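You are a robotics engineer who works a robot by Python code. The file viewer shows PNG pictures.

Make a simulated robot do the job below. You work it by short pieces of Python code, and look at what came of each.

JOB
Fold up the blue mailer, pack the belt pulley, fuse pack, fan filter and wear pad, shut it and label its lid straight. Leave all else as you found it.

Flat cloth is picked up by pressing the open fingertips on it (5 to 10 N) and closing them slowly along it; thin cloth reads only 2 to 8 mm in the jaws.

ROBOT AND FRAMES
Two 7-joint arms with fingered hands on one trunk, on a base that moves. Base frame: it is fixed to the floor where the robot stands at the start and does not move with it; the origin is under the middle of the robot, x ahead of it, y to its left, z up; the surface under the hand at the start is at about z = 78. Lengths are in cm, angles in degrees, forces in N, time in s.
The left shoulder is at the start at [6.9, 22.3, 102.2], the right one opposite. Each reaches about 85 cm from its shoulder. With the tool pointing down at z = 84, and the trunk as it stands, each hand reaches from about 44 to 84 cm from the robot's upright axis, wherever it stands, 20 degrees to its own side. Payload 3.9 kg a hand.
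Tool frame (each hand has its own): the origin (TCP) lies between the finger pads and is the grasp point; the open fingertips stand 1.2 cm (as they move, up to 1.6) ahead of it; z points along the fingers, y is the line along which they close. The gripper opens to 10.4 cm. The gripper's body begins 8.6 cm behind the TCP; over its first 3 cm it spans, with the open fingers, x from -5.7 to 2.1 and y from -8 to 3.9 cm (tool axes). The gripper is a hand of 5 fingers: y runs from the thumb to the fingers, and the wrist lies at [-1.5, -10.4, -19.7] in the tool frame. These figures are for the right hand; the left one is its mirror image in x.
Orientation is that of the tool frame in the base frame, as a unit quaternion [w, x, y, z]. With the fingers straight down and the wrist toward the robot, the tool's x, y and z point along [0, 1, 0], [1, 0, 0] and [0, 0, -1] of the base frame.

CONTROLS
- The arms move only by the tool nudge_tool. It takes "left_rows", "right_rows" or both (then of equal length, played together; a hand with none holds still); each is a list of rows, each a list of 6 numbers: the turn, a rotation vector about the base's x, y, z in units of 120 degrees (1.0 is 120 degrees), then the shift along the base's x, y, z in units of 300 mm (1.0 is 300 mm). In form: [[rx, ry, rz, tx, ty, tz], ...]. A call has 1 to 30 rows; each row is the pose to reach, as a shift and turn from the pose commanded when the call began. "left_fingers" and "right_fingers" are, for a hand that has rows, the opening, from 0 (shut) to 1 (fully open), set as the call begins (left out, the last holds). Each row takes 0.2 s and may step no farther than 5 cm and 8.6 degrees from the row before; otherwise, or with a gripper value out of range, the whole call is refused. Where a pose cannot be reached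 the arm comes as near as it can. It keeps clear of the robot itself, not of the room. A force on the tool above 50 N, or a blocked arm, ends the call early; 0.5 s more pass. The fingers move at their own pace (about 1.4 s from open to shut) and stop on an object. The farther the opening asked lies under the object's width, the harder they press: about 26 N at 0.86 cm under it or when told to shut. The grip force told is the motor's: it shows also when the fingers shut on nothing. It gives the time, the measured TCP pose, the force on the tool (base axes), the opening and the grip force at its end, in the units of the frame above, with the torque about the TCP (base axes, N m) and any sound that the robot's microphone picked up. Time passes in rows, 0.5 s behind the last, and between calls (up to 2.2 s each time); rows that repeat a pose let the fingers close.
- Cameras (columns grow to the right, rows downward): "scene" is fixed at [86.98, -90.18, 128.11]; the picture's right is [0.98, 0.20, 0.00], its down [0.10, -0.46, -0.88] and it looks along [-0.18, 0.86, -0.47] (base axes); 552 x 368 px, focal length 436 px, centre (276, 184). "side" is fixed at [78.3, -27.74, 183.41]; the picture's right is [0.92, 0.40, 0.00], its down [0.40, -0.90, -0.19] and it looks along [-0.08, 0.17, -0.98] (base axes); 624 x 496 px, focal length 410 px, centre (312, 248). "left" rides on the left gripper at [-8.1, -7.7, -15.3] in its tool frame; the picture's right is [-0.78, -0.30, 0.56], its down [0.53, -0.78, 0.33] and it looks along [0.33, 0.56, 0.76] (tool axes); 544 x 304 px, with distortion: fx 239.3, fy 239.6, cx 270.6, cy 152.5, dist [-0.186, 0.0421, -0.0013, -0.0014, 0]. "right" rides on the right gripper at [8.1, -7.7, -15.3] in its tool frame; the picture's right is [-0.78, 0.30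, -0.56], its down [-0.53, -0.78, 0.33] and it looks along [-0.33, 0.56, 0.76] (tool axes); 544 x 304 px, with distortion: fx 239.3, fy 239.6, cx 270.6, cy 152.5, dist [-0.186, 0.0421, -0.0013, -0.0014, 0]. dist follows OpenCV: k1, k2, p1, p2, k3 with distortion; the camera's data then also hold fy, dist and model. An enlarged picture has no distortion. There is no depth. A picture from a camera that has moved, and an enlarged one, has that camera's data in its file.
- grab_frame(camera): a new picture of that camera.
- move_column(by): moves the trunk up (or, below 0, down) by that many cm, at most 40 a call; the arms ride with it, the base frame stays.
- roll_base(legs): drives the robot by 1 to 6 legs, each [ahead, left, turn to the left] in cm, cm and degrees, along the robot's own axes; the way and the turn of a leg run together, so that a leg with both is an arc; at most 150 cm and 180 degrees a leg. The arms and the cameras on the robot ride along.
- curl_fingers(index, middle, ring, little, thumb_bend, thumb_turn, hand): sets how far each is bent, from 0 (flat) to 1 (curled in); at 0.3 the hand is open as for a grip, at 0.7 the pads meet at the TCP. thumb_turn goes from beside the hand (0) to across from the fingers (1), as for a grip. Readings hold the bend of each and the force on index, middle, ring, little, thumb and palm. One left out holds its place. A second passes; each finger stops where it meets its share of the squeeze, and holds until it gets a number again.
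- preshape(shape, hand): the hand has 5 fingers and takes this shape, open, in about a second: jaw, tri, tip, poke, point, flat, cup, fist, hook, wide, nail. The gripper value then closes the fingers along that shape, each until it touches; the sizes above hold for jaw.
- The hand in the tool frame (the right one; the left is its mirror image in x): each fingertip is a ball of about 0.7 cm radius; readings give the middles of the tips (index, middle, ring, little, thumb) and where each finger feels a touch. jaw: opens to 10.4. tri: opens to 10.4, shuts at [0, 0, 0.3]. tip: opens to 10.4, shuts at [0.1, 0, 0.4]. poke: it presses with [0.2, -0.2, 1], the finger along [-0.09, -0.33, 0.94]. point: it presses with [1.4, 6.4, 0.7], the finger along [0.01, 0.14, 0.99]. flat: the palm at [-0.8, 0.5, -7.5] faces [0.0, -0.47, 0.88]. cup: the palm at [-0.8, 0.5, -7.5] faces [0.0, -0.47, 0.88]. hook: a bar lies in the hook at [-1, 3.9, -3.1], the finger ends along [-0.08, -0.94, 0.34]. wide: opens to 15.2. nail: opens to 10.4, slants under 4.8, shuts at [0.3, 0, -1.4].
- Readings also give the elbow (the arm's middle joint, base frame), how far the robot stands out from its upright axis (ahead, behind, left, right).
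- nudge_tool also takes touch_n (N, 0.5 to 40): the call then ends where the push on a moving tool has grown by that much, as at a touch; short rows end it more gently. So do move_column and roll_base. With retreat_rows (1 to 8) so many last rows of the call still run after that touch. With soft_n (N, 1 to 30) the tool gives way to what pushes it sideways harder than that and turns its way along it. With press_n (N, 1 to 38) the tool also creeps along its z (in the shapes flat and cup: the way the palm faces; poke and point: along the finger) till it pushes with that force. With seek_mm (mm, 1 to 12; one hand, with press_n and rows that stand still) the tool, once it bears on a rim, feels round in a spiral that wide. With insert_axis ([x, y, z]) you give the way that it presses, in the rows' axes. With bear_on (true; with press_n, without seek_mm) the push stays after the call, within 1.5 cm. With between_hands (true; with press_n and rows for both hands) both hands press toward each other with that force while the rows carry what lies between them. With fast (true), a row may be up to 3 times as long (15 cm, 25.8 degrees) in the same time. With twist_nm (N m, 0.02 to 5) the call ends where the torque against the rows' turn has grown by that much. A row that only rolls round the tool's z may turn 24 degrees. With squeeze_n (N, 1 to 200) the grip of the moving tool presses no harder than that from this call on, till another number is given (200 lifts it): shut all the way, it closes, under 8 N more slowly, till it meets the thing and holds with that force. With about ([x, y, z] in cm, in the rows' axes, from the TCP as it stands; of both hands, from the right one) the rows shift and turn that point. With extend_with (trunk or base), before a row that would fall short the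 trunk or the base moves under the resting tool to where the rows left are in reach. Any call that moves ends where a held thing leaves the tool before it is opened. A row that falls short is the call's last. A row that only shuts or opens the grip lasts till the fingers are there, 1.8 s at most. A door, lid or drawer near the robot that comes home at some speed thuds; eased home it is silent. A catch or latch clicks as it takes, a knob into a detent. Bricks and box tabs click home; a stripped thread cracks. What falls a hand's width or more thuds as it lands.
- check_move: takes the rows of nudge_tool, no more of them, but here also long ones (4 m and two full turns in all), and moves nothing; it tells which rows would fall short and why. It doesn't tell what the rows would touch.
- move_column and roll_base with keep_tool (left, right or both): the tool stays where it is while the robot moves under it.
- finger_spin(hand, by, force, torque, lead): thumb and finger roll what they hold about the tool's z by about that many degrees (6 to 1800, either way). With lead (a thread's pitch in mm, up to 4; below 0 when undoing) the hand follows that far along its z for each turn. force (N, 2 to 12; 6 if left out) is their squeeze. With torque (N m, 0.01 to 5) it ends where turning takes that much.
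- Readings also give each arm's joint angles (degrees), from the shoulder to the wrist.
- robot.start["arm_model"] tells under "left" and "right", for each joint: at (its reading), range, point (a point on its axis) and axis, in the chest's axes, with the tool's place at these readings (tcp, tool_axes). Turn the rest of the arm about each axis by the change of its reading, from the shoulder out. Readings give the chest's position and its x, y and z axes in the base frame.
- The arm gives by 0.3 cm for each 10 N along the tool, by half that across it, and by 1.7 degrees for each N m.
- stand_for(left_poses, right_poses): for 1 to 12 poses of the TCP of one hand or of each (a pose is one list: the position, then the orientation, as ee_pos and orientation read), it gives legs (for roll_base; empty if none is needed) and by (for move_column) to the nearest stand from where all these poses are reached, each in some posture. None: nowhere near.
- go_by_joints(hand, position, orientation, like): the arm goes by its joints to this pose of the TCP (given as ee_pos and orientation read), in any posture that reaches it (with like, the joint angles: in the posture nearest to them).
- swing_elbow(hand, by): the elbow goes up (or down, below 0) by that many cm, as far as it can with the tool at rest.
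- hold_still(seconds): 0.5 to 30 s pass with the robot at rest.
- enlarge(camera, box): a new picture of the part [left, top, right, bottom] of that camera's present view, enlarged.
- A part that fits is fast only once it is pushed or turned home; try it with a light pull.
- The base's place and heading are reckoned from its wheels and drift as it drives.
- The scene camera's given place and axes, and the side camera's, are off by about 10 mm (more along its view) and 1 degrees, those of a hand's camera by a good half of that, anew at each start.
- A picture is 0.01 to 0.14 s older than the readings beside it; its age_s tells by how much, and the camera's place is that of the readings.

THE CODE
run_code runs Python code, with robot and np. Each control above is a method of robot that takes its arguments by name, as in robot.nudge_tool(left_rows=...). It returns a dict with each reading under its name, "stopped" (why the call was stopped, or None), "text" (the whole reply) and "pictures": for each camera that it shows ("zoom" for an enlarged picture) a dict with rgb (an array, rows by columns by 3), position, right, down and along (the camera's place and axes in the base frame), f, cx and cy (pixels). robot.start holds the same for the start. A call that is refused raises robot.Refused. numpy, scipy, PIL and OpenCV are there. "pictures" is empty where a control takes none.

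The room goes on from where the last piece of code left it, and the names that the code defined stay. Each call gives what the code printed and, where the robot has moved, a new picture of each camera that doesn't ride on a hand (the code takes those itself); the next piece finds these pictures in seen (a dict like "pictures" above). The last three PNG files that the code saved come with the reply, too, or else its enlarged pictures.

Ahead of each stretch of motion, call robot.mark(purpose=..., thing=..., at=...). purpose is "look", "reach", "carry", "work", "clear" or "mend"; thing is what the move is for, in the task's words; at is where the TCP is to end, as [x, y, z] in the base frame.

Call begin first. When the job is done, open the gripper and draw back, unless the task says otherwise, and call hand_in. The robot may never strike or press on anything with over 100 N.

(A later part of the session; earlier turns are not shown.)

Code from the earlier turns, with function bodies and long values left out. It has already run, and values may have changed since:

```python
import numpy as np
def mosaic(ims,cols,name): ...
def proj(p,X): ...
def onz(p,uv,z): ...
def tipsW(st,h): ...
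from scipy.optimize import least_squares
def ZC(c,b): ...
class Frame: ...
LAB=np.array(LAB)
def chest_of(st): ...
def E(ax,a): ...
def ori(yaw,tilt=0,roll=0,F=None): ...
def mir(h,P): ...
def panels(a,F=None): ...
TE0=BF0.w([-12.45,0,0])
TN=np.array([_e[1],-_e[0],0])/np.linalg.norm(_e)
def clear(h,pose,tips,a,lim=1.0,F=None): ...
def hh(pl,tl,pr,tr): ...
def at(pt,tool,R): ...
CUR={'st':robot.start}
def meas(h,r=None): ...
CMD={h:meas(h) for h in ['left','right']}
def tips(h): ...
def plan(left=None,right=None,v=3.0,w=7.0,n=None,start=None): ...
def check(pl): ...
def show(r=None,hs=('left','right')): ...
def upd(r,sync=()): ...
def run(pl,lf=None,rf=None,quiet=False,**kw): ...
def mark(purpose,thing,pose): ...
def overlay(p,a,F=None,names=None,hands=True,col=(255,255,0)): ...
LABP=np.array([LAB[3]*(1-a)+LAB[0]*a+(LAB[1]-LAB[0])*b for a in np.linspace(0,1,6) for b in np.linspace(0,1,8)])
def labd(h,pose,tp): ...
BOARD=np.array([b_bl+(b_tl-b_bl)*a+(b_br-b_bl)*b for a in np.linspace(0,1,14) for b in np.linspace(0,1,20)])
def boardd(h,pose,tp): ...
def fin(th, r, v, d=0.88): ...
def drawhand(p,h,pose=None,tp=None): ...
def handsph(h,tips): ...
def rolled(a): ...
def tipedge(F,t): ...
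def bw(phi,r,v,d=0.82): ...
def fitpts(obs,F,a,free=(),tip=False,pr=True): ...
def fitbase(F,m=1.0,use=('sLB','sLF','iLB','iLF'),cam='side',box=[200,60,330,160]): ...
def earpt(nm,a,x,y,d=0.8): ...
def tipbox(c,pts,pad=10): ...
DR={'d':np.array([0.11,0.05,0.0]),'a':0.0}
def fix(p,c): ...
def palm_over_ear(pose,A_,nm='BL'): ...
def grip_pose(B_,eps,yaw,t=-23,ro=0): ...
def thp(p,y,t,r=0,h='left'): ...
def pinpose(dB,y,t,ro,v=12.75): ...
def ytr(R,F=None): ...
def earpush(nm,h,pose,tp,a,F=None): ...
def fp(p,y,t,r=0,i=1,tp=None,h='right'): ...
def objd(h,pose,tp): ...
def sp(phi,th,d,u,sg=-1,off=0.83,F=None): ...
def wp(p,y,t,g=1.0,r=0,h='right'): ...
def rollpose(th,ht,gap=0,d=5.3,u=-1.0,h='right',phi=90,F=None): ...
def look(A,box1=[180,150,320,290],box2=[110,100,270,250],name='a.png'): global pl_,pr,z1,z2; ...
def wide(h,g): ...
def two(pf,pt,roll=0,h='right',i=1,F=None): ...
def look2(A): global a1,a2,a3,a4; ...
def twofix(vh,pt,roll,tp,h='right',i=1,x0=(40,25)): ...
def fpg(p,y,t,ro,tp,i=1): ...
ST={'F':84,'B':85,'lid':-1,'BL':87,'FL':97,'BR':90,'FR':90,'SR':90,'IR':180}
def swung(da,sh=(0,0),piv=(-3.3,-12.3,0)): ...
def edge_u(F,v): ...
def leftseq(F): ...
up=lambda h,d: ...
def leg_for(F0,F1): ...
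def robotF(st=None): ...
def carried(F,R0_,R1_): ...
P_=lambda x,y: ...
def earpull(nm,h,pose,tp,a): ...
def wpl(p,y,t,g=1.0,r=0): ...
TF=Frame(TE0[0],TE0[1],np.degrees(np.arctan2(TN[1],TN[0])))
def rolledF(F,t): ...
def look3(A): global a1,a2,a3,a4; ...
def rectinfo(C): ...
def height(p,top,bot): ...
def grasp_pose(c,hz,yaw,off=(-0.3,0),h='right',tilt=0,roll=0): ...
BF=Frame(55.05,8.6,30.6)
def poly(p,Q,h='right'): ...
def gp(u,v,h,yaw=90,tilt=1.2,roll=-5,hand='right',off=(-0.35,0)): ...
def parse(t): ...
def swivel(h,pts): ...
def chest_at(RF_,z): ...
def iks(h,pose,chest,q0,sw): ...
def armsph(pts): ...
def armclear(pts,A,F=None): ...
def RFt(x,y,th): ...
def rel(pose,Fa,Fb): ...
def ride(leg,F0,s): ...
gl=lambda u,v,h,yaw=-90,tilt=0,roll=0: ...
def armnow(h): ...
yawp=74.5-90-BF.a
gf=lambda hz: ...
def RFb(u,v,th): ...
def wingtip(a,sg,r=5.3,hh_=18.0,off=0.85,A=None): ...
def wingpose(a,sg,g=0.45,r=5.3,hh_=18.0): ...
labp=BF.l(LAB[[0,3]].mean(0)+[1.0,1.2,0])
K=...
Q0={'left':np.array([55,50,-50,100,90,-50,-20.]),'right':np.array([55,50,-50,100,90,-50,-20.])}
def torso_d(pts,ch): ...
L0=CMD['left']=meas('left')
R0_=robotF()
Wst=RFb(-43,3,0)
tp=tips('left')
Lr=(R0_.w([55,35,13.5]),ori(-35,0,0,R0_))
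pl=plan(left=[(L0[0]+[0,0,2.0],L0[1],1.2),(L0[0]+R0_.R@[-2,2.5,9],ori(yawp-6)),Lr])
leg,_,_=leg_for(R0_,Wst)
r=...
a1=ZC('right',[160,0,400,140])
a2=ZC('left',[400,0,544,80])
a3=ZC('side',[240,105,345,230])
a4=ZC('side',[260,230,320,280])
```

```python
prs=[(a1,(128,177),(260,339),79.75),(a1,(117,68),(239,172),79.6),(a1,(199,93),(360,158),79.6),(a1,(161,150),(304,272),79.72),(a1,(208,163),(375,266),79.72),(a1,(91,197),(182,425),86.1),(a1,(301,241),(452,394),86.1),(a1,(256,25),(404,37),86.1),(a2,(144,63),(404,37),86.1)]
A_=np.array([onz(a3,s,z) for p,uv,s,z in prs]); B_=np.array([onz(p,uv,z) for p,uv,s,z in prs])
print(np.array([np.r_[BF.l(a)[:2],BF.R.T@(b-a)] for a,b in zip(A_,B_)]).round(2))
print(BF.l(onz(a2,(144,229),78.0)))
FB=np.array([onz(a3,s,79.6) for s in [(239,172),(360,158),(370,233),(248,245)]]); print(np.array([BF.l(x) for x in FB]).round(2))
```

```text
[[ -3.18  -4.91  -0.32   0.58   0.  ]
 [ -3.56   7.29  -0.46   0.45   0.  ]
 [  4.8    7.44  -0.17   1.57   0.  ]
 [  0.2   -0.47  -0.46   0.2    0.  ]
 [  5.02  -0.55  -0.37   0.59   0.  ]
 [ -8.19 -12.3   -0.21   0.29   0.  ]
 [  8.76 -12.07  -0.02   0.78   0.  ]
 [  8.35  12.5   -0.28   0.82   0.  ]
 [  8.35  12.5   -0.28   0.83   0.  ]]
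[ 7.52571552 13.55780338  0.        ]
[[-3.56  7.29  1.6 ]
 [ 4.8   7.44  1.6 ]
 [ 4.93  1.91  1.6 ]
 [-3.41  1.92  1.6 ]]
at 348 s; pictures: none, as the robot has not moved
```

```python
def drift(du,dv,da):
    global BF,TF,TE0,TN,LAB,LABP,BOARD
    o=BF.o.copy(); dd=BF.R@[du,dv,0]; Rz=E('z',da); T=lambda P:(np.asarray(P)-o)@Rz.T+o+dd; c0=np.array([47,4,78.])
    DR['d']=T(c0+DR['d'])-c0; DR['a']+=da
    LAB=T(LAB); LABP=T(LABP); BOARD=T(BOARD); TE0=T(TE0); TN=Rz@TN
    t=T(TF.o); TF=Frame(t[0],t[1],TF.a+da); b=T(BF.o); BF=Frame(b[0],b[1],BF.a+da)
print(TE0,TN)
drift(-0.3,0.65,0.5); print(BF.o,BF.a,DR)
tp=tips('left')
gl2=lambda u,v,h,yaw=-90: gp(u,v,h,yaw,0,0,'left',(-0.35,-0.2))
WC=[gl2(3,29,13.2,-62),gl2(-1.2,20,12.8,-80),gl2(-0.7,10,12.3,-89),gl2(0.3,5.2,8.5),gl2(0.7,4.65,4.0)+(1.6,)]
pl=plan(left=WC)
print([min([v[1] for k,v in clear('left',p,tp,ST,9).items() if k not in('base','table')] or [9]) for p in pl['left']])
ck=check(pl)
if 'every row is in reach' in ck['text']: r=run(pl)
print(swivel('left',armnow('left')),armclear(armnow('left'),ST))
look(ST,[230,70,360,230],[170,60,330,210])
```

```text
[39.74656188  5.56276895 78.1       ] [0.91112038 0.41214033 0.        ]
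[54.46090047  9.00676989 78.        ] 31.1 {'d': array([-0.39162406,  0.67807974,  0.        ]), 'a': 0.9}
[9, 9, 9, 8.94, 6.82, 5.26, 4.07, 3.93, 4.94, 3.71, 3.46, 3.27, 2.51, 2.68, 2.21, 2.14, 1.95, 1.84]
check: every row is in reach
left fingertips at the last pose, as now bent (base frame): [[53.2, 10.5, 81.6], [54.7, 11.4, 81.6], [56.1, 12.4, 82.0], [57.2, 13.4, 83.2], [50.9, 15.5, 81.7]]
  >> left_touch: [[-0.53, 2.03, 0.41], [1.13, 1.97, 0.45], [2.7, 1.91, 0.21], -, [0.06, -2.45, 0.25]] | left joints allow a turn about the tool's z of: [160.0, -10.0]
t 351.8 stopped: None {}
  left tcp(box) [0.31 4.36 4.06] err [-0.04 -0.09  0.06] 0.4 F(box) [-0.3  0.2 -0.5] ff [5.5, 3.9, 2.1, 0.0, 11.6, 0.0] open 3.66 q [95, 32, -107, 102, 105, -39, -31]
101.75977174906716 (2.6, 'WL')
at 352 s; pictures: scene, side, a.png
```

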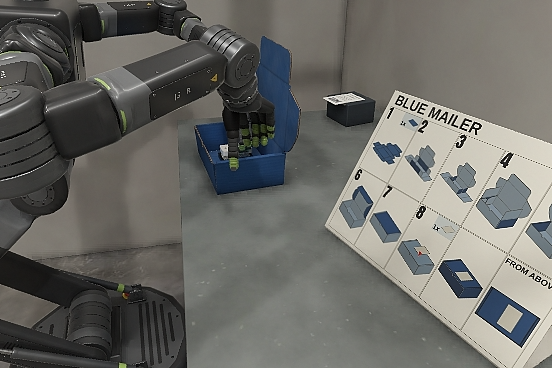

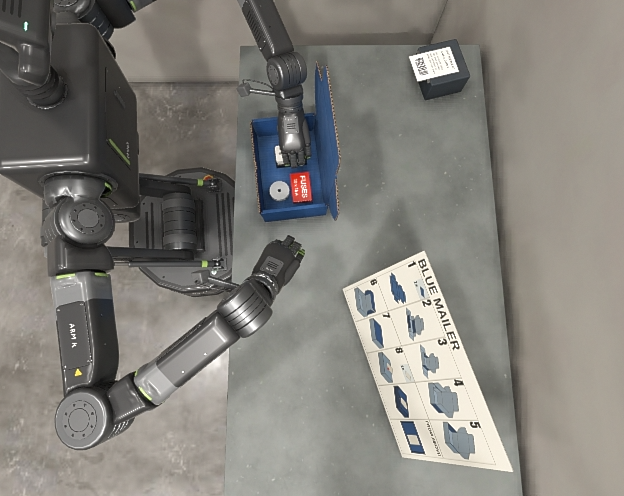

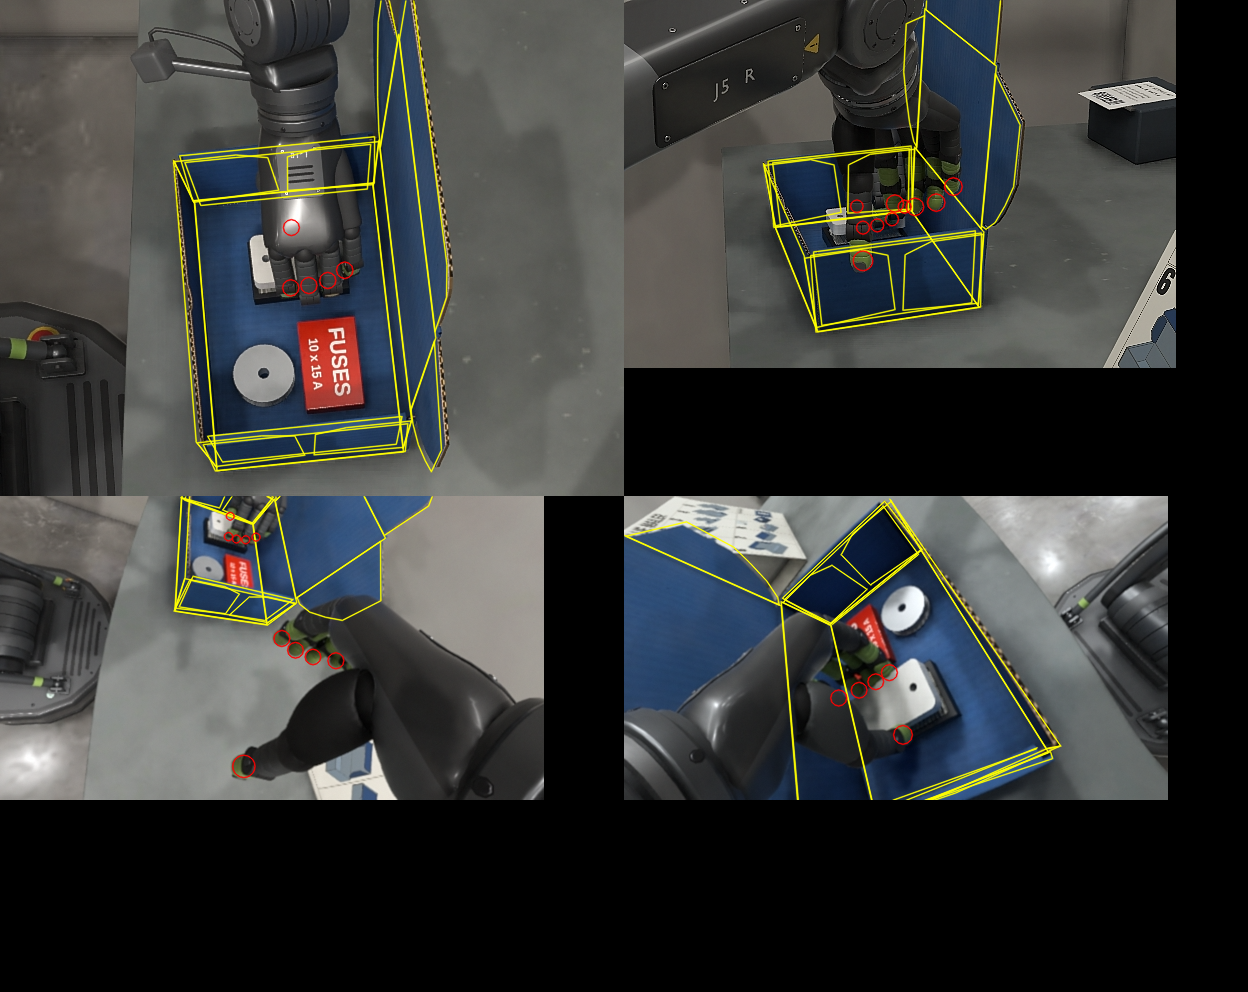

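```python
def wingpose(a,sg,g=0.45,r=5.4,hh_=18.3,A=None):
    h='left' if sg>0 else 'right'; yaw=-sg*np.interp(a,[0,90,160],[20,28,22]); tilt=np.interp(a,[0,90,160],[5,24,40])
    return at(wingtip(a,sg,r,hh_,0.83,A),wide(h,g)[0],ori(yaw,tilt,0))
hold=gl2(0.7,5.0,1.35)
for a in list(range(0,161,20))+[168]:
    p=wingpose(a,-1); print(a,BF.l(p[0]).round(1),clear('right',p,wide('right',0.45),{**ST,'WR':a},1.5),hh(hold,wide('left',0.42),p,wide('right',0.45)))
print(wide('right',0.45).round(2),wide('left',0.42).round(2))
```

```text
0 [  6.4 -18.9  18.5] {'WR': ('index2', -0.46)} (20.0, 'middle1', 'index3')
20 [  4.6 -19.   18.3] {'WR': ('index2', -0.59)} (19.4, 'middle1', 'index3')
40 [  2.9 -18.4  18.1] {'WR': ('index2', -0.56)} (18.3, 'middle1', 'index3')
60 [  1.6 -17.3  17.9] {'WR': ('index2', -0.35)} (17.0, 'middle1', 'index3')
80 [  0.8 -15.7  17.7] {'WR': ('index2', -0.01)} (15.4, 'middle1', 'index3')
100 [  0.6 -13.8  17.4] {'WR': ('index3', 0.04)} (13.8, 'middle1', 'index3')
120 [  1.  -11.8  17.1] {'WR': ('index3', 0.04)} (12.4, 'palm', 'index3')
140 [  2.  -10.   16.7] {'WR': ('index3', 0.04)} (11.3, 'palm', 'index3')
160 [ 3.6 -8.6 16.3] {'lid': ('ring3', 0.79), 'WR': ('middle3', -0.04)} (9.6, 'middle1', 'thumb3')
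168 [ 4.3 -8.3 16.2] {'lid': ('ring3', 0.09), 'WR': ('ring3', -0.33)} (9.3, 'middle1', 'thumb3')
[[ 0.63  4.16  0.67]
 [-1.09  4.12  0.73]
 [-2.72  4.18  0.34]
 [-4.33  4.25 -1.27]
 [ 0.   -4.24  0.57]] [[-0.63  3.93  0.7 ]
 [ 1.09  3.89  0.77]
 [ 2.72  3.95  0.37]
 [ 4.32  4.04 -1.21]
 [-0.   -4.01  0.61]]
at 352 s; pictures: none, as the robot has not moved
```

```python
def wingpose(a,sg,g=0.45,r=5.85,hh_=16.4,A=None,back=0):
    h='left' if sg>0 else 'right'; yaw=-sg*np.interp(a,[0,90,160],[0,8,8]); tilt=np.interp(a,[0,90,160],[-6,8,24])
    return at(wingtip(a,sg,r,hh_,0.83+back,A),wide(h,g)[0],ori(yaw,tilt,-sg*55))
RF_=robotF(); ch=chest_of(CUR['st']); q=np.array(CUR['st']['right_joint angles'])
for a in list(range(0,161,20))+[165]:
    p=wingpose(a,-1); q,e,pts=iks('right',p,ch,q,75)
    print(a,BF.l(p[0]).round(1),clear('right',p,wide('right',0.45),{**ST,'WR':a},1.5),hh(hold,wide('left',0.42),p,wide('right',0.45))[0],boardd('right',p,wide('right',0.45)),round(e,1),q.round().astype(int).tolist())
pre=wingpose(0,-1,back=0.9); pre2=(pre[0]+BF.R@[-0.8,-4.5,0.5],pre[1])
plR=plan(right=[pre2,pre+(1.5,)])
for p in plR['right']: print(BF.l(p[0]).round(1),clear('right',p,wide('right',0.5),ST,2.5),boardd('right',p,wide('right',0.5)))
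check(plR);
```

```text
0 [  5.9 -18.6  16.4] {'WR': ('index3', 0.04)} 19.0 8.8 0.0 [41, 69, -35, 108, 106, -44, 34]
20 [  3.9 -18.5  16.4] {'WR': ('index3', 0.04)} 18.8 10.5 0.0 [30, 70, -25, 113, 103, -41, 35]
40 [  2.  -17.7  16.4] {'WR': ('index3', 0.04)} 17.8 12.5 0.0 [20, 71, -17, 119, 98, -39, 39]
60 [  0.4 -16.2  16.4] {'WR': ('index3', 0.04)} 16.3 14.5 0.0 [14, 71, -12, 124, 92, -36, 44]
80 [ -0.5 -14.4  16.4] {'WR': ('index3', 0.04)} 14.5 16.3 0.0 [13, 70, -13, 128, 83, -33, 52]
100 [ -0.8 -12.2  16.2] {'WR': ('index3', 0.04)} 12.7 18.0 0.0 [15, 69, -19, 132, 66, -31, 66]
120 [-0.4 -9.9 16. ] {'WR': ('index3', 0.04)} 11.1 19.4 0.0 [22, 67, -30, 136, 43, -31, 86]
140 [ 0.7 -7.9 15.7] {'WR': ('index3', 0.04)} 8.7 20.3 0.0 [31, 65, -43, 137, 22, -34, 104]
160 [ 2.3 -6.3 15.4] {'lid': ('ring2', 1.24), 'WR': ('index3', 0.04)} 6.3 20.6 0.0 [39, 61, -54, 135, 7, -39, 117]
165 [ 2.8 -6.1 15.4] {'lid': ('ring2', 0.77), 'WR': ('middle2', -0.07)} 6.0 20.5 0.0 [41, 61, -55, 135, 7, -39, 117]
[ -4.5 -27.7  17.1] {} 16.5
[ -3.5 -27.9  17.1] {} 15.1
[ -2.5 -28.1  17.1] {} 13.8
[ -1.6 -28.1  17.1] {} 12.7
[ -0.8 -28.1  17. ] {} 11.7
[ -0. -28.  17.] {} 10.9
[  0.7 -27.8  17. ] {} 10.2
[  1.4 -27.5  17. ] {} 9.5
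[  2.1 -27.2  17. ] {} 8.9
[  2.7 -26.8  17. ] {} 8.4
[  3.3 -26.4  17. ] {} 8.0
[  3.8 -25.9  16.9] {} 7.7
[  4.3 -25.4  16.9] {} 7.3
[  4.8 -24.9  16.9] {} 7.0
[  5.3 -24.3  16.9] {} 6.7
[  5.7 -23.7  16.8] {} 6.5
[  6.1 -23.   16.8] {} 6.5
[  6.4 -22.2  16.7] {'WR': ('index3', 2.22)} 6.6
[  6.6 -21.2  16.6] {'WR': ('index3', 1.61)} 6.8
[  6.7 -20.2  16.5] {'WR': ('index3', 1.24)} 7.3
[  6.8 -19.   16.4] {'WR': ('index3', 1.3)} 7.9
[  6.8 -18.6  16.3] {'WR': ('index3', 1.33)} 8.1
check: every row is in reach
right fingertips at the last pose, as now bent (base frame): [[73.8, 0.2, 94.2], [74.2, -0.7, 92.9], [75.0, -1.7, 91.7], [76.2, -3.5, 91.5], [65.4, -6.4, 94.4]]
at 352 s; pictures: scene, side
```

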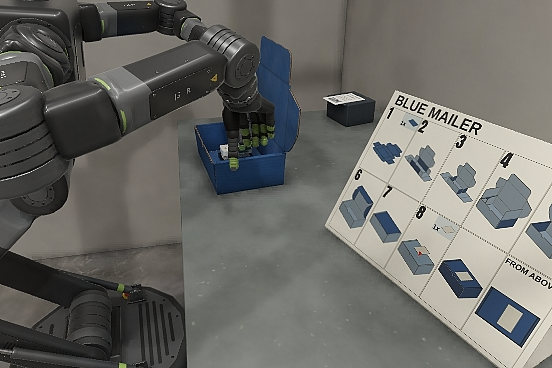

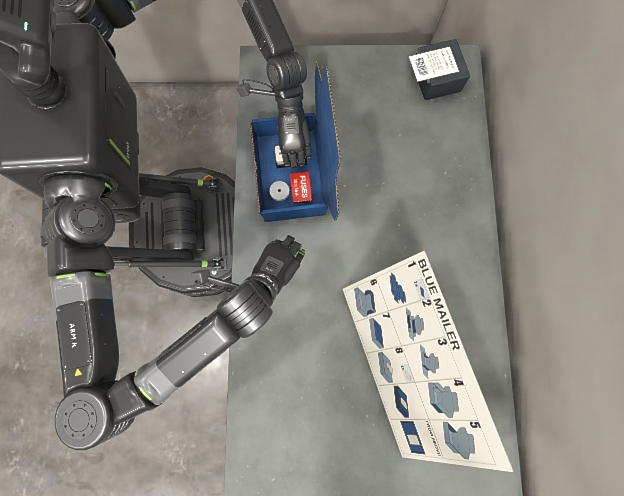

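```python
r=run({'left':[gl2(0.7,4.7,h) for h in (3.65,3.35,3.1,2.9,2.75,2.6)]},touch_n=2.5)
if r['stopped'] and BF.l(meas('left')[0])[2]<3.3:
    hold=gl2(0.7,5.05,1.55)
    mark('work','blue mailer (hold the tray down)',hold)
    m=CMD['left']
    r=run({'left':[(m[0]+BF.R@[0,0.1,0.05],m[1]),gl2(0.7,5.0,2.85),gl2(0.7,5.05,2.3),gl2(0.7,5.05,1.8),hold]},lf=0.43)
look(ST,[240,100,340,210],[170,60,330,210])
```

```text
>> left_touch: [[-0.51, 2.02, 0.43], [1.08, 1.99, 0.4], [2.65, 1.81, 0.1], -, [-0.03, -2.43, 0.35]] | left joints allow a turn about the tool's z of: [160.0, -10.0] | stopped in row 6 (left hand): the force on the tool changed by as much as was asked; the commanded pose now lies on the row's line, as far along as the tool got
t 353.6 stopped: stopped in row 6 (left hand): the force on the tool changed by as much as was asked; the commanded pose now lies on the row's line, as far along as the tool got {}
  left tcp(box) [0.37 4.47 2.92] err [0. 0. 0.] 0.0 F(box) [ 0.2 -0.8  1.6] ff [6.1, 4.3, 1.6, 0.0, 11.9, 0.0] open 3.77 q [94, 32, -108, 101, 104, -39, -32]
  >> left joints allow a turn about the tool's z of: [160.0, -10.0]
t 355.3 stopped: None {}
  left tcp(box) [0.31 4.87 1.56] err [-0.04  0.02  0.01] 0.2 F(box) [ 0.5  0.2 -0.5] ff [0.1, 0.0, 0.0, 0.0, 0.1, 0.0] open 6.54 q [92, 33, -108, 101, 103, -38, -32]
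at 355 s; pictures: scene, side, a.png
```

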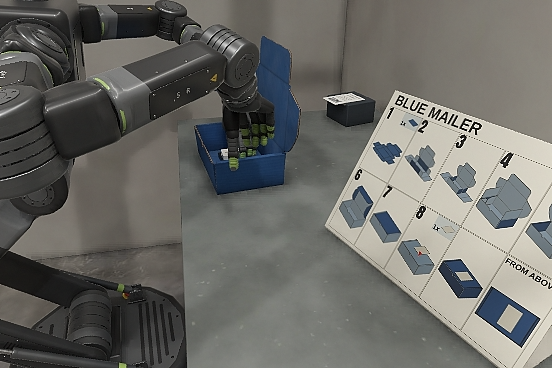

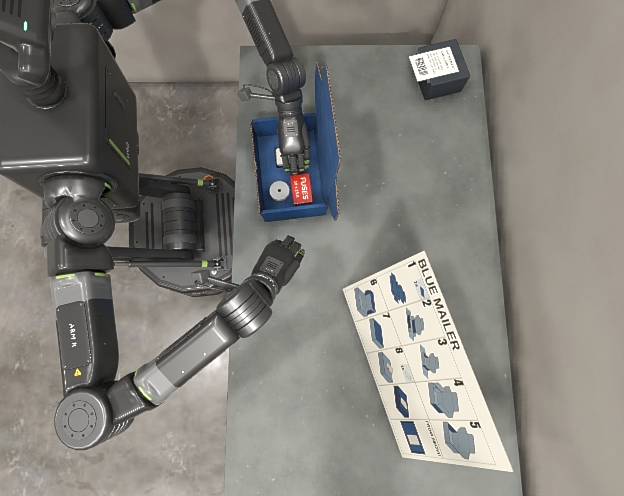

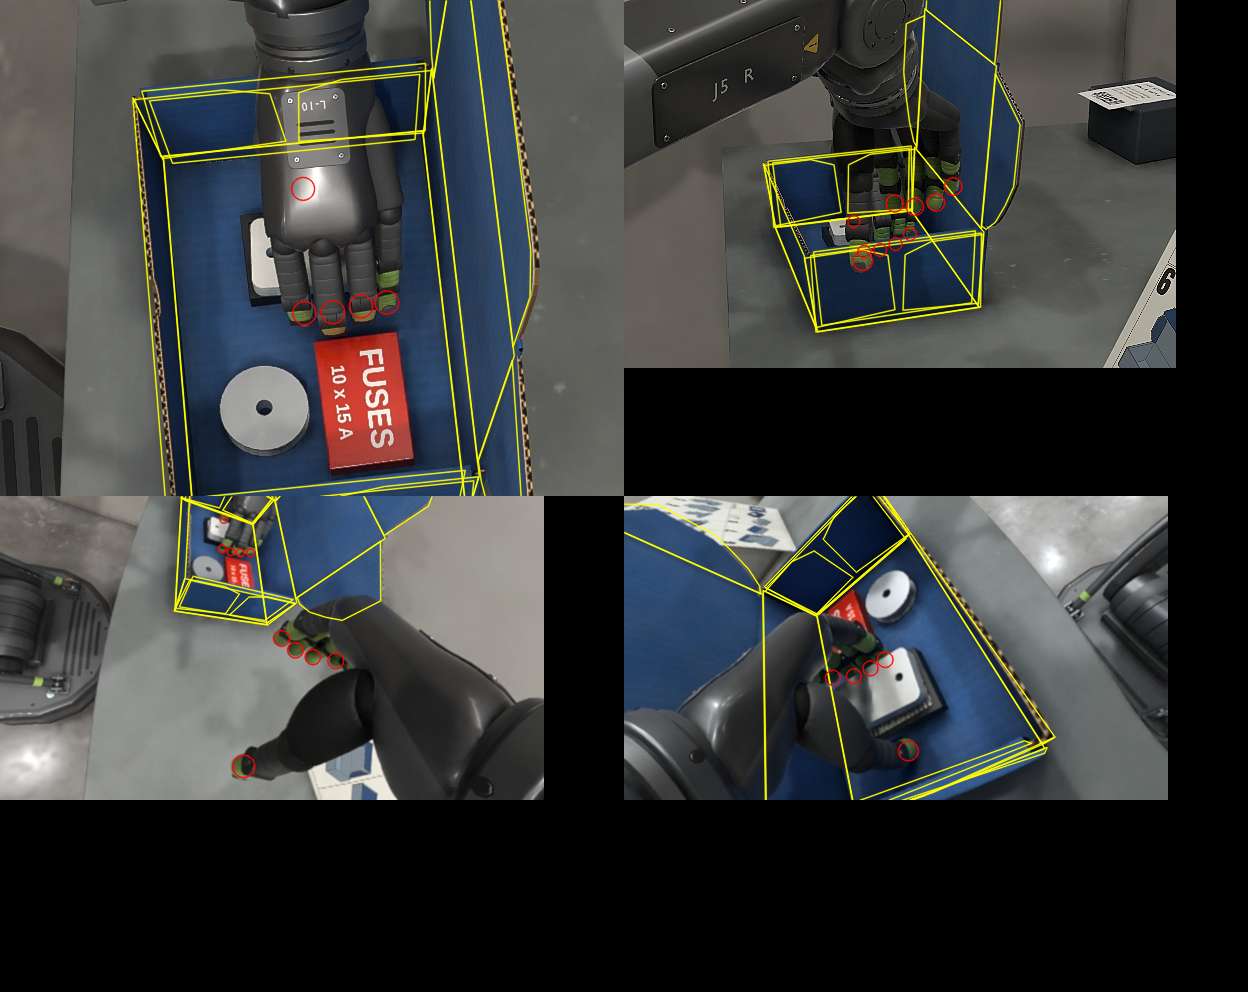

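```python
r=run({'left':[CMD['left']]*4},press_n=18,bear_on=True,squeeze_n=30)
mark('reach','blue mailer (right lid wing)',pre)
CMD['right']=meas('right')
plR=plan(right=[pre2,pre+(1.5,)],w=8)
r=run(plR,rf=0.45,squeeze_n=30); show(r,('left',))
print(r['right_fingertips'])
a1=ZC('right',[180,40,400,230]); a2=ZC('left',[0,0,200,130]); a3=ZC('side',[290,170,370,250]); a4=ZC('scene',[240,70,340,190])
mosaic([overlay(a,ST) for a in (a1,a2,a3,a4)],2,'a.png')
```

```text
>> left_mean force: [-1.57, 0.93, 14.47] | left_still pressing with: 18 | left_touch: [[-0.97, 4.34, 1.03], [0.76, 3.69, 1.08], -, -, [-0.38, -4.7, 1.12]] | right_mean force: [0.0, 0.01, 0.13] | left joints allow a turn about the tool's z of: [150.0, -10.0]
t 356.6 stopped: None {}
  left tcp(box) [0.33 4.72 1.31] err [0. 0. 0.] 0.0 F(box) [-2.2  1.9 18.3] ff [3.4, 7.0, 0.0, 0.1, 7.7, 0.0] open 6.63 q [92, 32, -108, 100, 103, -38, -33]
  >> left_still pressing with: 18 | left_touch: [-, [0.86, 3.92, 1.17], -, -, [-0.34, -4.52, 1.11]] | right joints allow a turn about the tool's z of: [170.0, -120.0]
t 362.5 stopped: None {}
  right tcp(box) [  7.   -18.4   16.33] err [0.16 0.21 0.01] 0.4 F(box) [-0.7  0.6  0.7] ff [0.0, 0.1, 0.0, 0.1, 0.0, 0.1] open 6.9 q [50, 70, -47, 106, 110, -40, 31]
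t 362.5 stopped: None {}
  left tcp(box) [0.33 4.78 1.31] err [0.   0.06 0.  ] 0.3 F(box) [-2.3  3.3 18.1] ff [0.3, 12.5, 0.1, 0.0, 5.3, 0.0] open 6.32 q [92, 32, -108, 101, 103, -37, -33]
[[0.64, 4.04, 0.36], [-1.07, 4.05, 0.48], [-2.83, 4.18, -0.04], [-4.25, 4.17, -1.23], [0.04, -4.16, 0.27]]
at 363 s; pictures: scene, side, a.png
```

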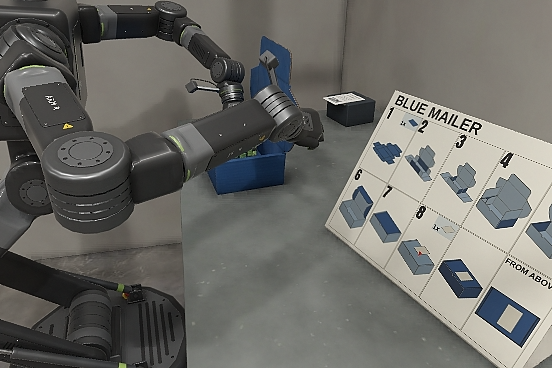

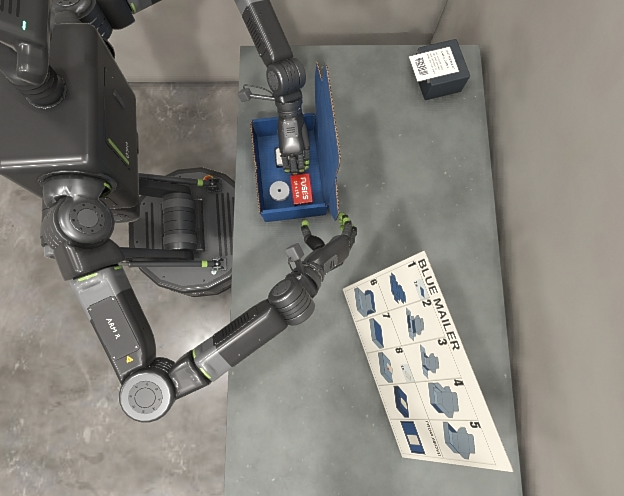

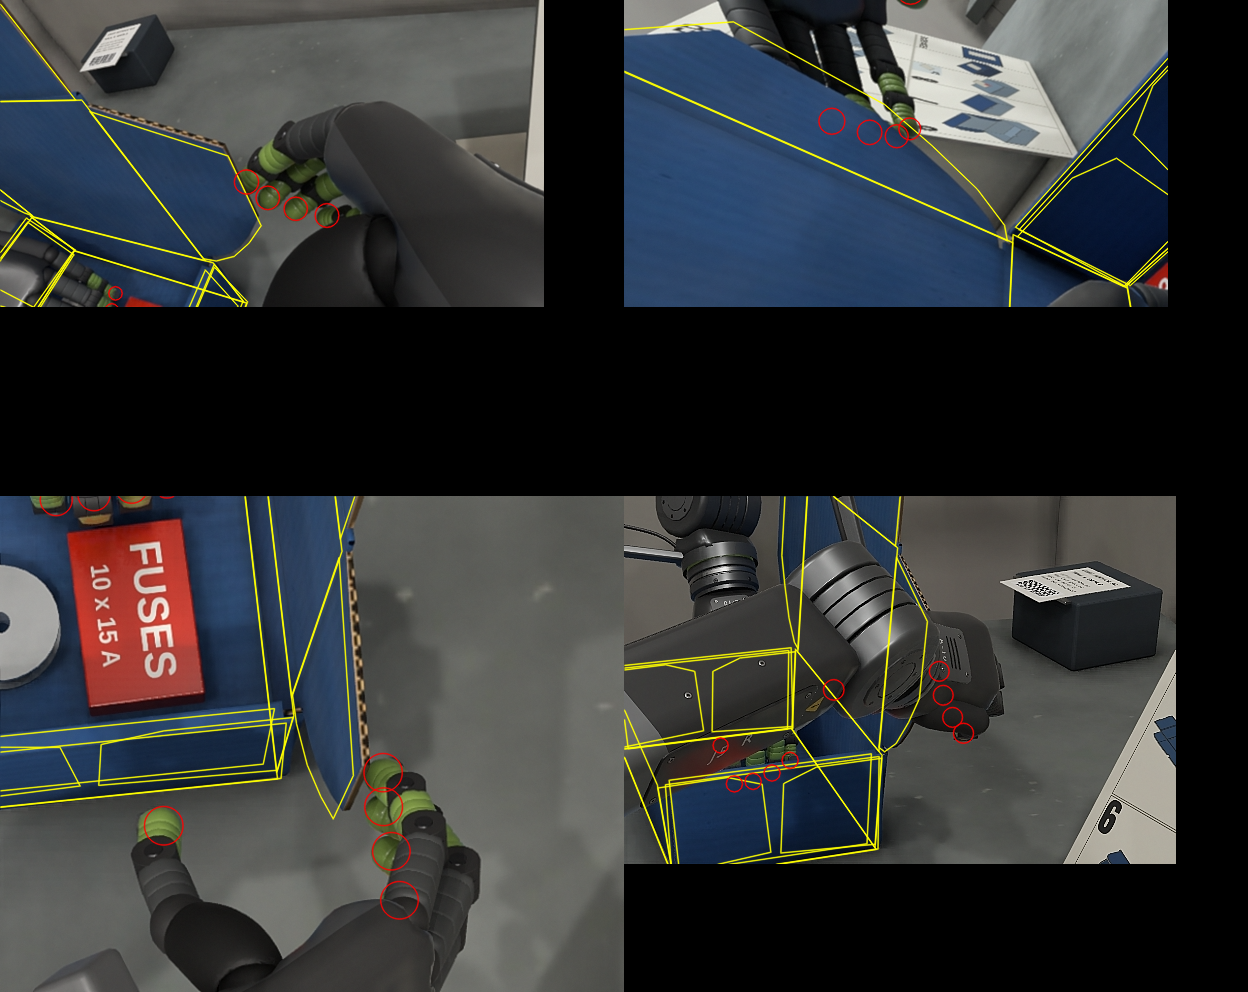

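```python
TPW={'right':tips('right'),'left':mir('left',tips('right'))}
ST.update({'B':86,'lid':-1.5})
def wingpose(a,sg,r=5.7,hh_=16.4,A=None,back=0):
    h='left' if sg>0 else 'right'; yaw=-sg*np.interp(a,[0,90,160],[0,8,8]); tilt=np.interp(a,[0,90,160],[-6,8,24])
    return at(wingtip(a,sg,r,hh_,0.83+back,A),TPW[h][0],ori(yaw,tilt,-sg*55))
mark('work','blue mailer (right lid wing)',wingpose(162,-1))
pl={'right':[wingpose(a,-1) for a in (-4,1,7,14,22,31,41,51,61,70,77,80)]}
r=run(pl); show(r,('left',))
A={**ST,'WR':80}
a1=ZC('right',[150,20,400,230]); a2=ZC('left',[0,0,200,130]); a3=ZC('side',[260,150,370,250]); a4=ZC('scene',[200,20,340,200])
mosaic([overlay(a,A) for a in (a1,a2,a3,a4)],2,'a.png')
```

```text
>> left_still pressing with: 18 | left_touch: [-, [0.84, 3.99, 1.18], -, -, [-0.44, -4.6, 1.13]] | right_touch: [[0.95, 4.34, 1.21], -, -, -, -] | right joints allow a turn about the tool's z of: [170.0, 0.0]
t 365.4 stopped: None {}
  right tcp(box) [ 1.000e-02 -1.426e+01  1.623e+01] err [ 0.05 -0.17 -0.04] 0.3 F(box) [ 1.9 -3.2 -1.1] ff [3.5, 0.1, 0.0, 0.1, 0.0, 0.0] open 6.89 q [43, 81, -51, 128, 86, -20, 55]
t 365.4 stopped: None {}
  left tcp(box) [0.35 4.7  1.36] err [ 0.02 -0.02  0.05] 0.4 F(box) [-1.9  1.5 18.4] ff [0.1, 10.0, 0.1, 0.1, 8.2, 0.1] open 6.74 q [92, 32, -108, 101, 103, -37, -32]
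at 365 s; pictures: scene, side, a.png
```

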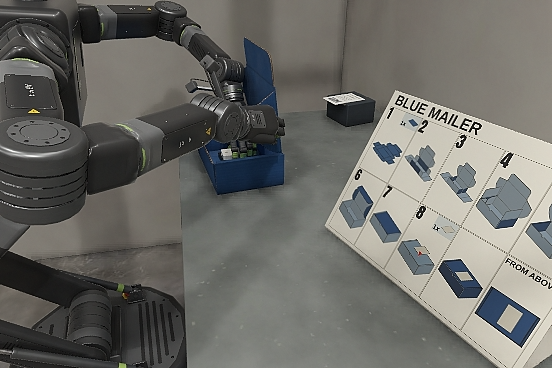

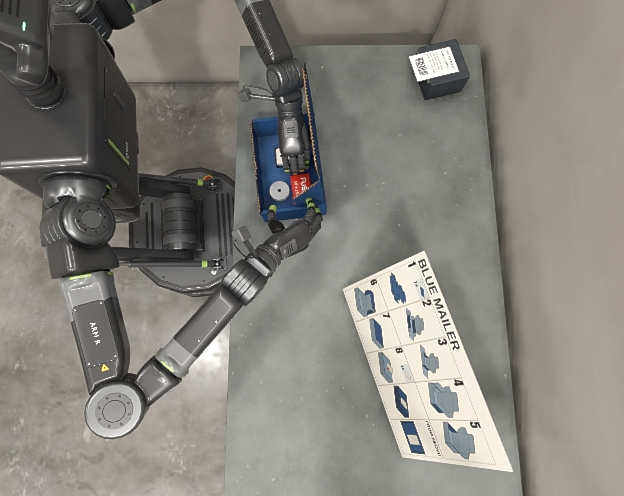

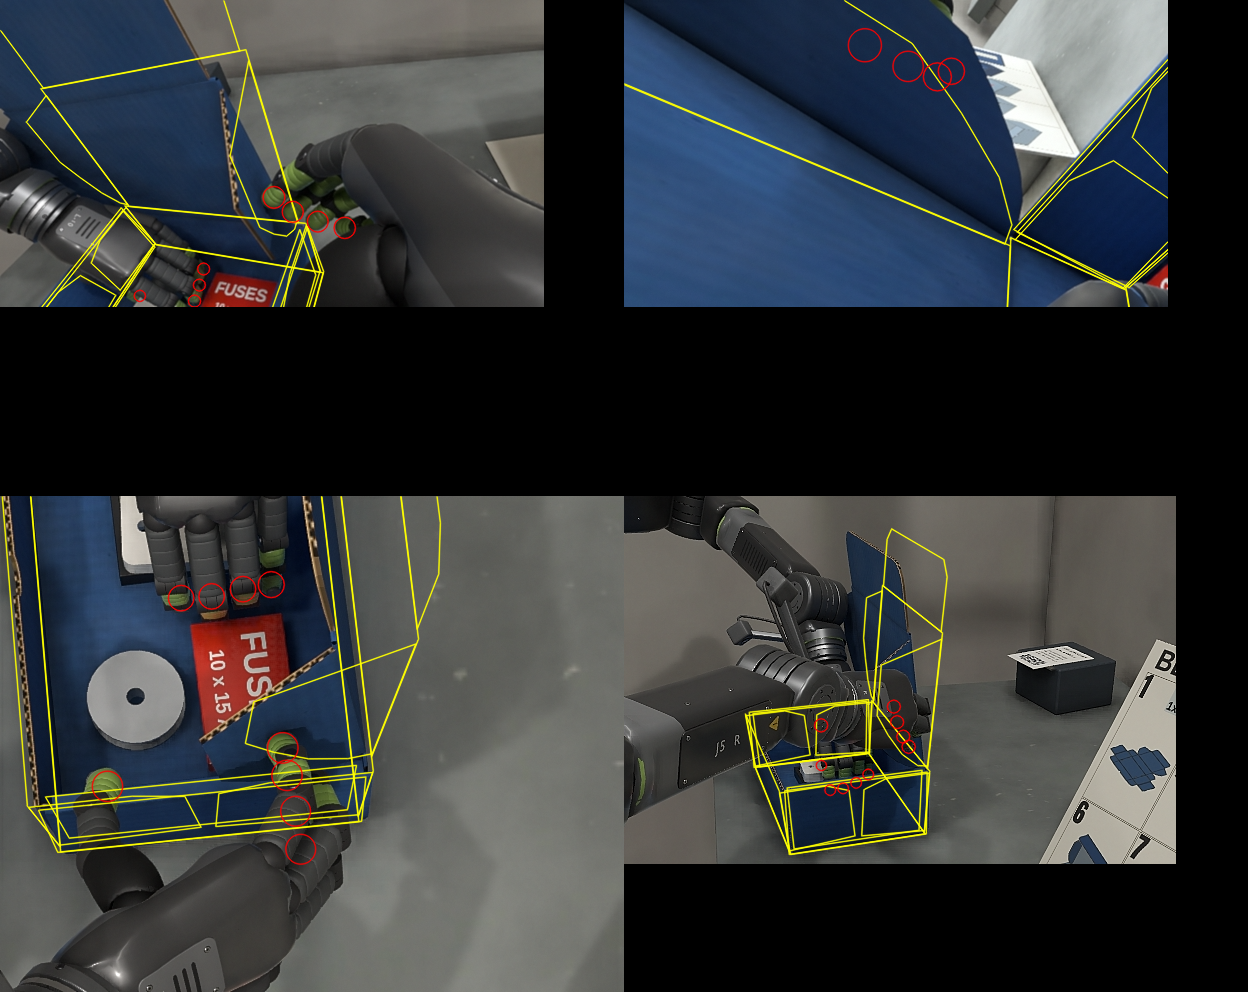

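```python
b1=ZC('right',[200,50,330,200]); b2=ZC('side',[270,160,340,230]); b3=ZC('scene',[215,25,315,130]); b4=ZC('side',[250,30,350,160])
mosaic([b['rgb'] for b in (b1,b2,b3,b4)],2,'b.png')
obs=[(a3,(334,151),'lid',(15.8,-11.55)),(a3,(202,245),'WR',(7.05,12.6)),(a1,(222,70),'lid',(15.8,-11.55))]
print(panels(ST)['WR'][4],panels(ST)['lid'][2],BF.R[:,1])
def fitang(obs,A,free,F=None,pr=True):
    def f(x):
        P=panels({**A,**dict(zip(free,x))},F); r=[]
        for p,uv,nm,xy in obs:
            o,ex,ey,n,_=P[nm]; X=o+xy[0]*ex+xy[1]*ey+(xy[2] if len(xy)>2 else 0)*n
            r+=list((proj(p,X)-uv)*((X-p['position'])@p['along'])/p['f'])
        return np.array(r)
    s_=least_squares(f,[A.get(n,0) for n in free],loss='soft_l1',f_scale=0.15)
    if pr: print('fit',dict(zip(free,s_.x.round(1))),'res',np.abs(s_.fun).reshape(-1,2).max(1).round(2))
    return {**A,**dict(zip(free,s_.x))}
A=fitang(obs,{**ST,'WR':70,'lid':15},['lid','WR'])
mosaic([overlay(a,A) for a in (b1,b2,b3,b4)],2,'a.png')
```

```text
[[ 0.    0.3 ]
 [ 1.3   0.5 ]
 [ 3.5   2.1 ]
 [ 5.5   4.6 ]
 [ 7.05  7.  ]
 [ 7.05 12.6 ]
 [ 0.   15.1 ]] [-5.16533329e-01  8.56267085e-01  6.93889390e-18] [-0.51653333  0.85626708  0.        ]
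fit {'lid': np.float64(11.0), 'WR': np.float64(71.1)} res [0.14 0.03 0.48]
at 365 s; pictures: b.png, a.png
```

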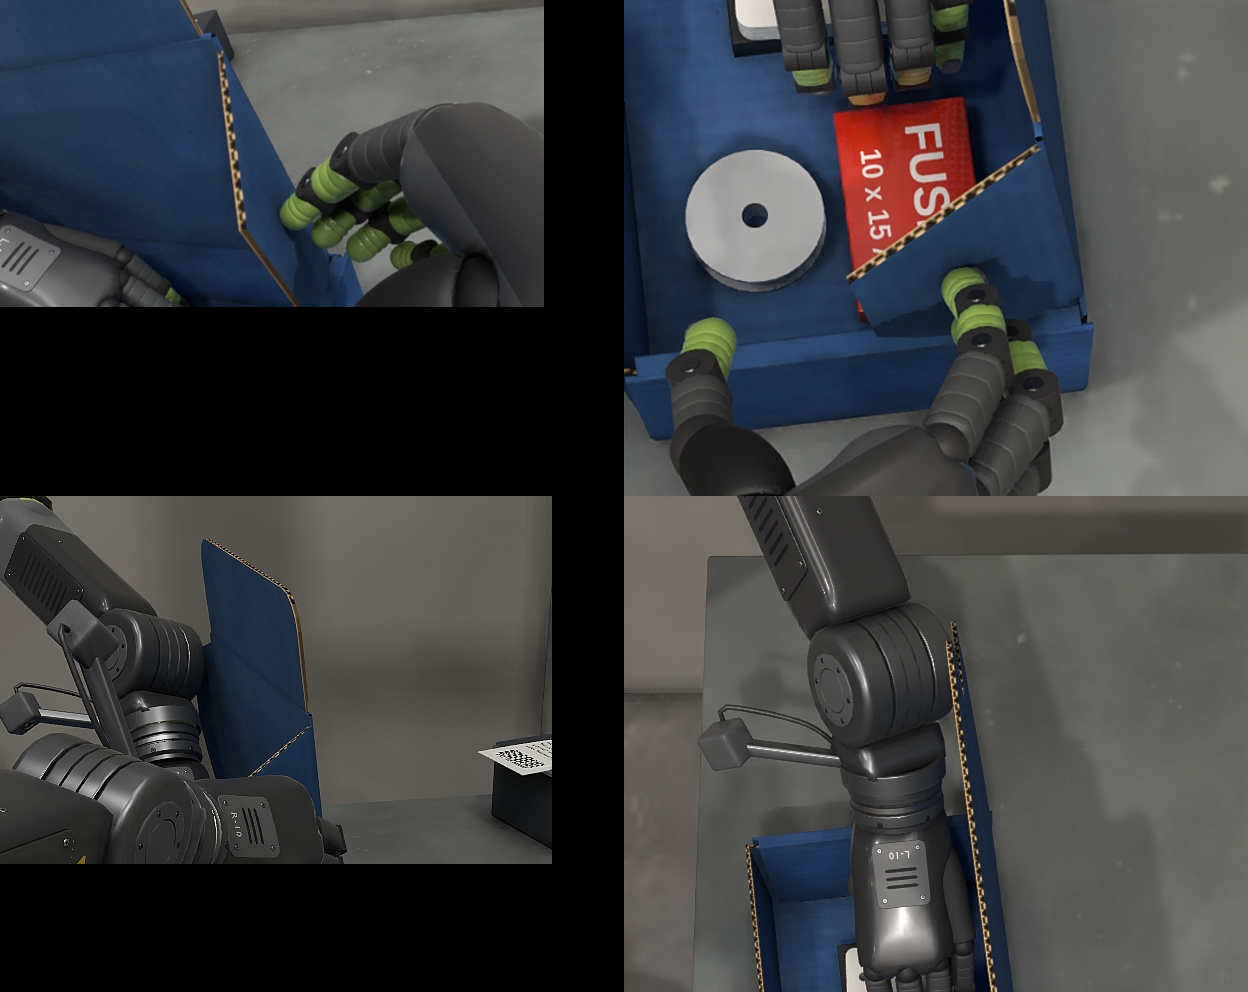

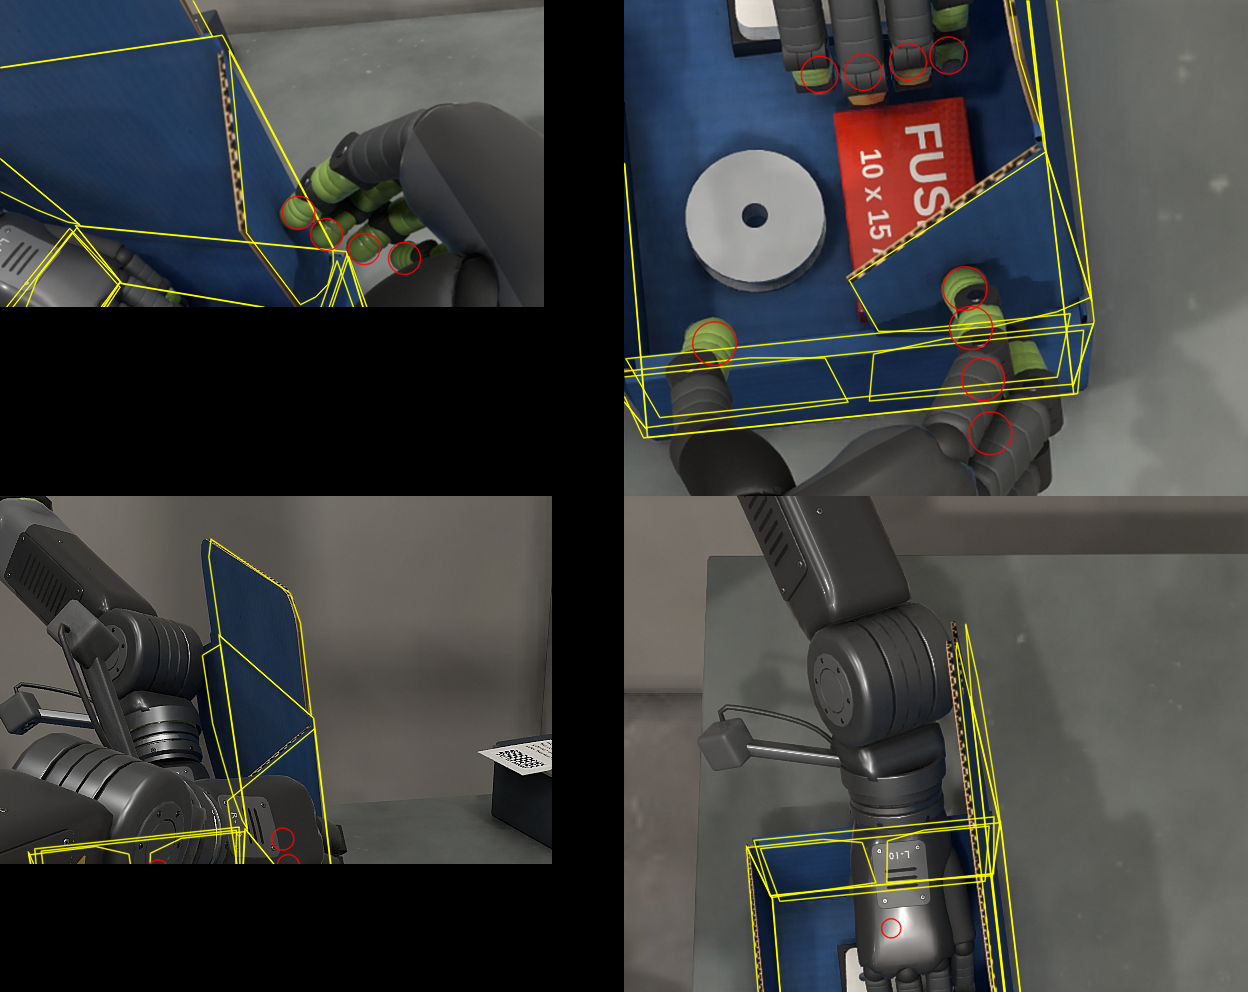

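```python
def onpanel(X,nm,A):
    o,ex,ey,n,_=panels(A)[nm]; d=X-o; return np.array([d@ex,abs(d@ey),d@n]).round(2)
BF=Frame(BF.o[0],BF.o[1],BF.a+0.5)
print(onpanel(tipsW(CUR['st'],'right')[0],'WR',A))
seq=[(76,10.5,4.3,16.3),(84,9,4.45,16.1),(93,6.5,4.6,15.9),(103,4,4.75,15.7),(113,1,4.9,15.5),(123,-2,5.0,15.3),(132,-4.5,5.1,15.1),(140,-6.5,5.15,15.0),(146,-8,5.2,14.9),(150,-9,5.2,14.9)]
pl={'right':[wingpose(a,-1,r_,h_,{**ST,'lid':l}) for a,l,r_,h_ in seq]}
for p,(a,l,_,_) in zip(pl['right'],seq): print(a,BF.l(p[0]).round(1),clear('right',p,TPW['right'],{**ST,'WR':a,'lid':l},1.0),hh(meas('left'),tips('left'),p,TPW['right'])[0])
r=run(pl); show(r,('left',))
A={**ST,'WR':150,'lid':-9}
a1=ZC('right',[150,0,400,210]); a2=ZC('left',[0,0,240,150]); a3=ZC('side',[280,130,380,230]); a4=ZC('scene',[200,20,340,200])
mosaic([overlay(a,A) for a in (a1,a2,a3,a4)],2,'a.png')
```

```text
[ 4.04  9.24 -0.74]
76 [ -0.3 -14.1  15.2] {'WR': ('index3', 0.04)} 14.1
84 [ -0.4 -13.6  15. ] {'WR': ('index3', 0.04)} 13.5
93 [ -0.4 -12.8  15. ] {'WR': ('index3', 0.04)} 12.9
103 [ -0.2 -11.8  14.9] {'WR': ('index3', 0.04)} 12.2
113 [  0.2 -10.8  14.8] {'WR': ('index3', 0.04)} 11.5
123 [ 0.8 -9.8 14.8] {'WR': ('index3', 0.04)} 10.3
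132 [ 1.4 -8.9 14.6] {'WR': ('index3', 0.04)} 9.1
140 [ 2.  -8.2 14.5] {'WR': ('index3', 0.04)} 8.1
146 [ 2.6 -7.7 14.3] {'WR': ('index3', 0.04)} 7.3
150 [ 3.  -7.4 14.2] {'WR': ('index3', 0.04)} 6.8
  >> left_still pressing with: 18 | left_touch: [[-0.9, 4.12, 1.15], [0.81, 3.88, 1.19], -, -, [-0.32, -4.4, 1.05]] | right_touch: [[0.94, 4.33, 1.09], -, -, -, -] | right joints allow a turn about the tool's z of: [110.0, -360.0]
t 368.0 stopped: None {}
  right tcp(box) [ 2.93 -7.16 14.24] err [-0.04  0.21 -0.  ] 0.3 F(box) [-1.7 -0.5  0.6] ff [1.3, 0.1, 0.1, 0.0, 0.0, 0.0] open 6.84 q [30, 59, -42, 132, 20, -34, 101]
t 368.0 stopped: None {}
  left tcp(box) [0.41 4.69 1.31] err [ 0.04 -0.03  0.  ] 0.3 F(box) [-0.1 -0.  18.6] ff [5.5, 3.0, 0.0, 0.1, 9.7, 0.0] open 6.33 q [92, 32, -108, 100, 103, -38, -32]
at 368 s; pictures: scene, side, a.png
```

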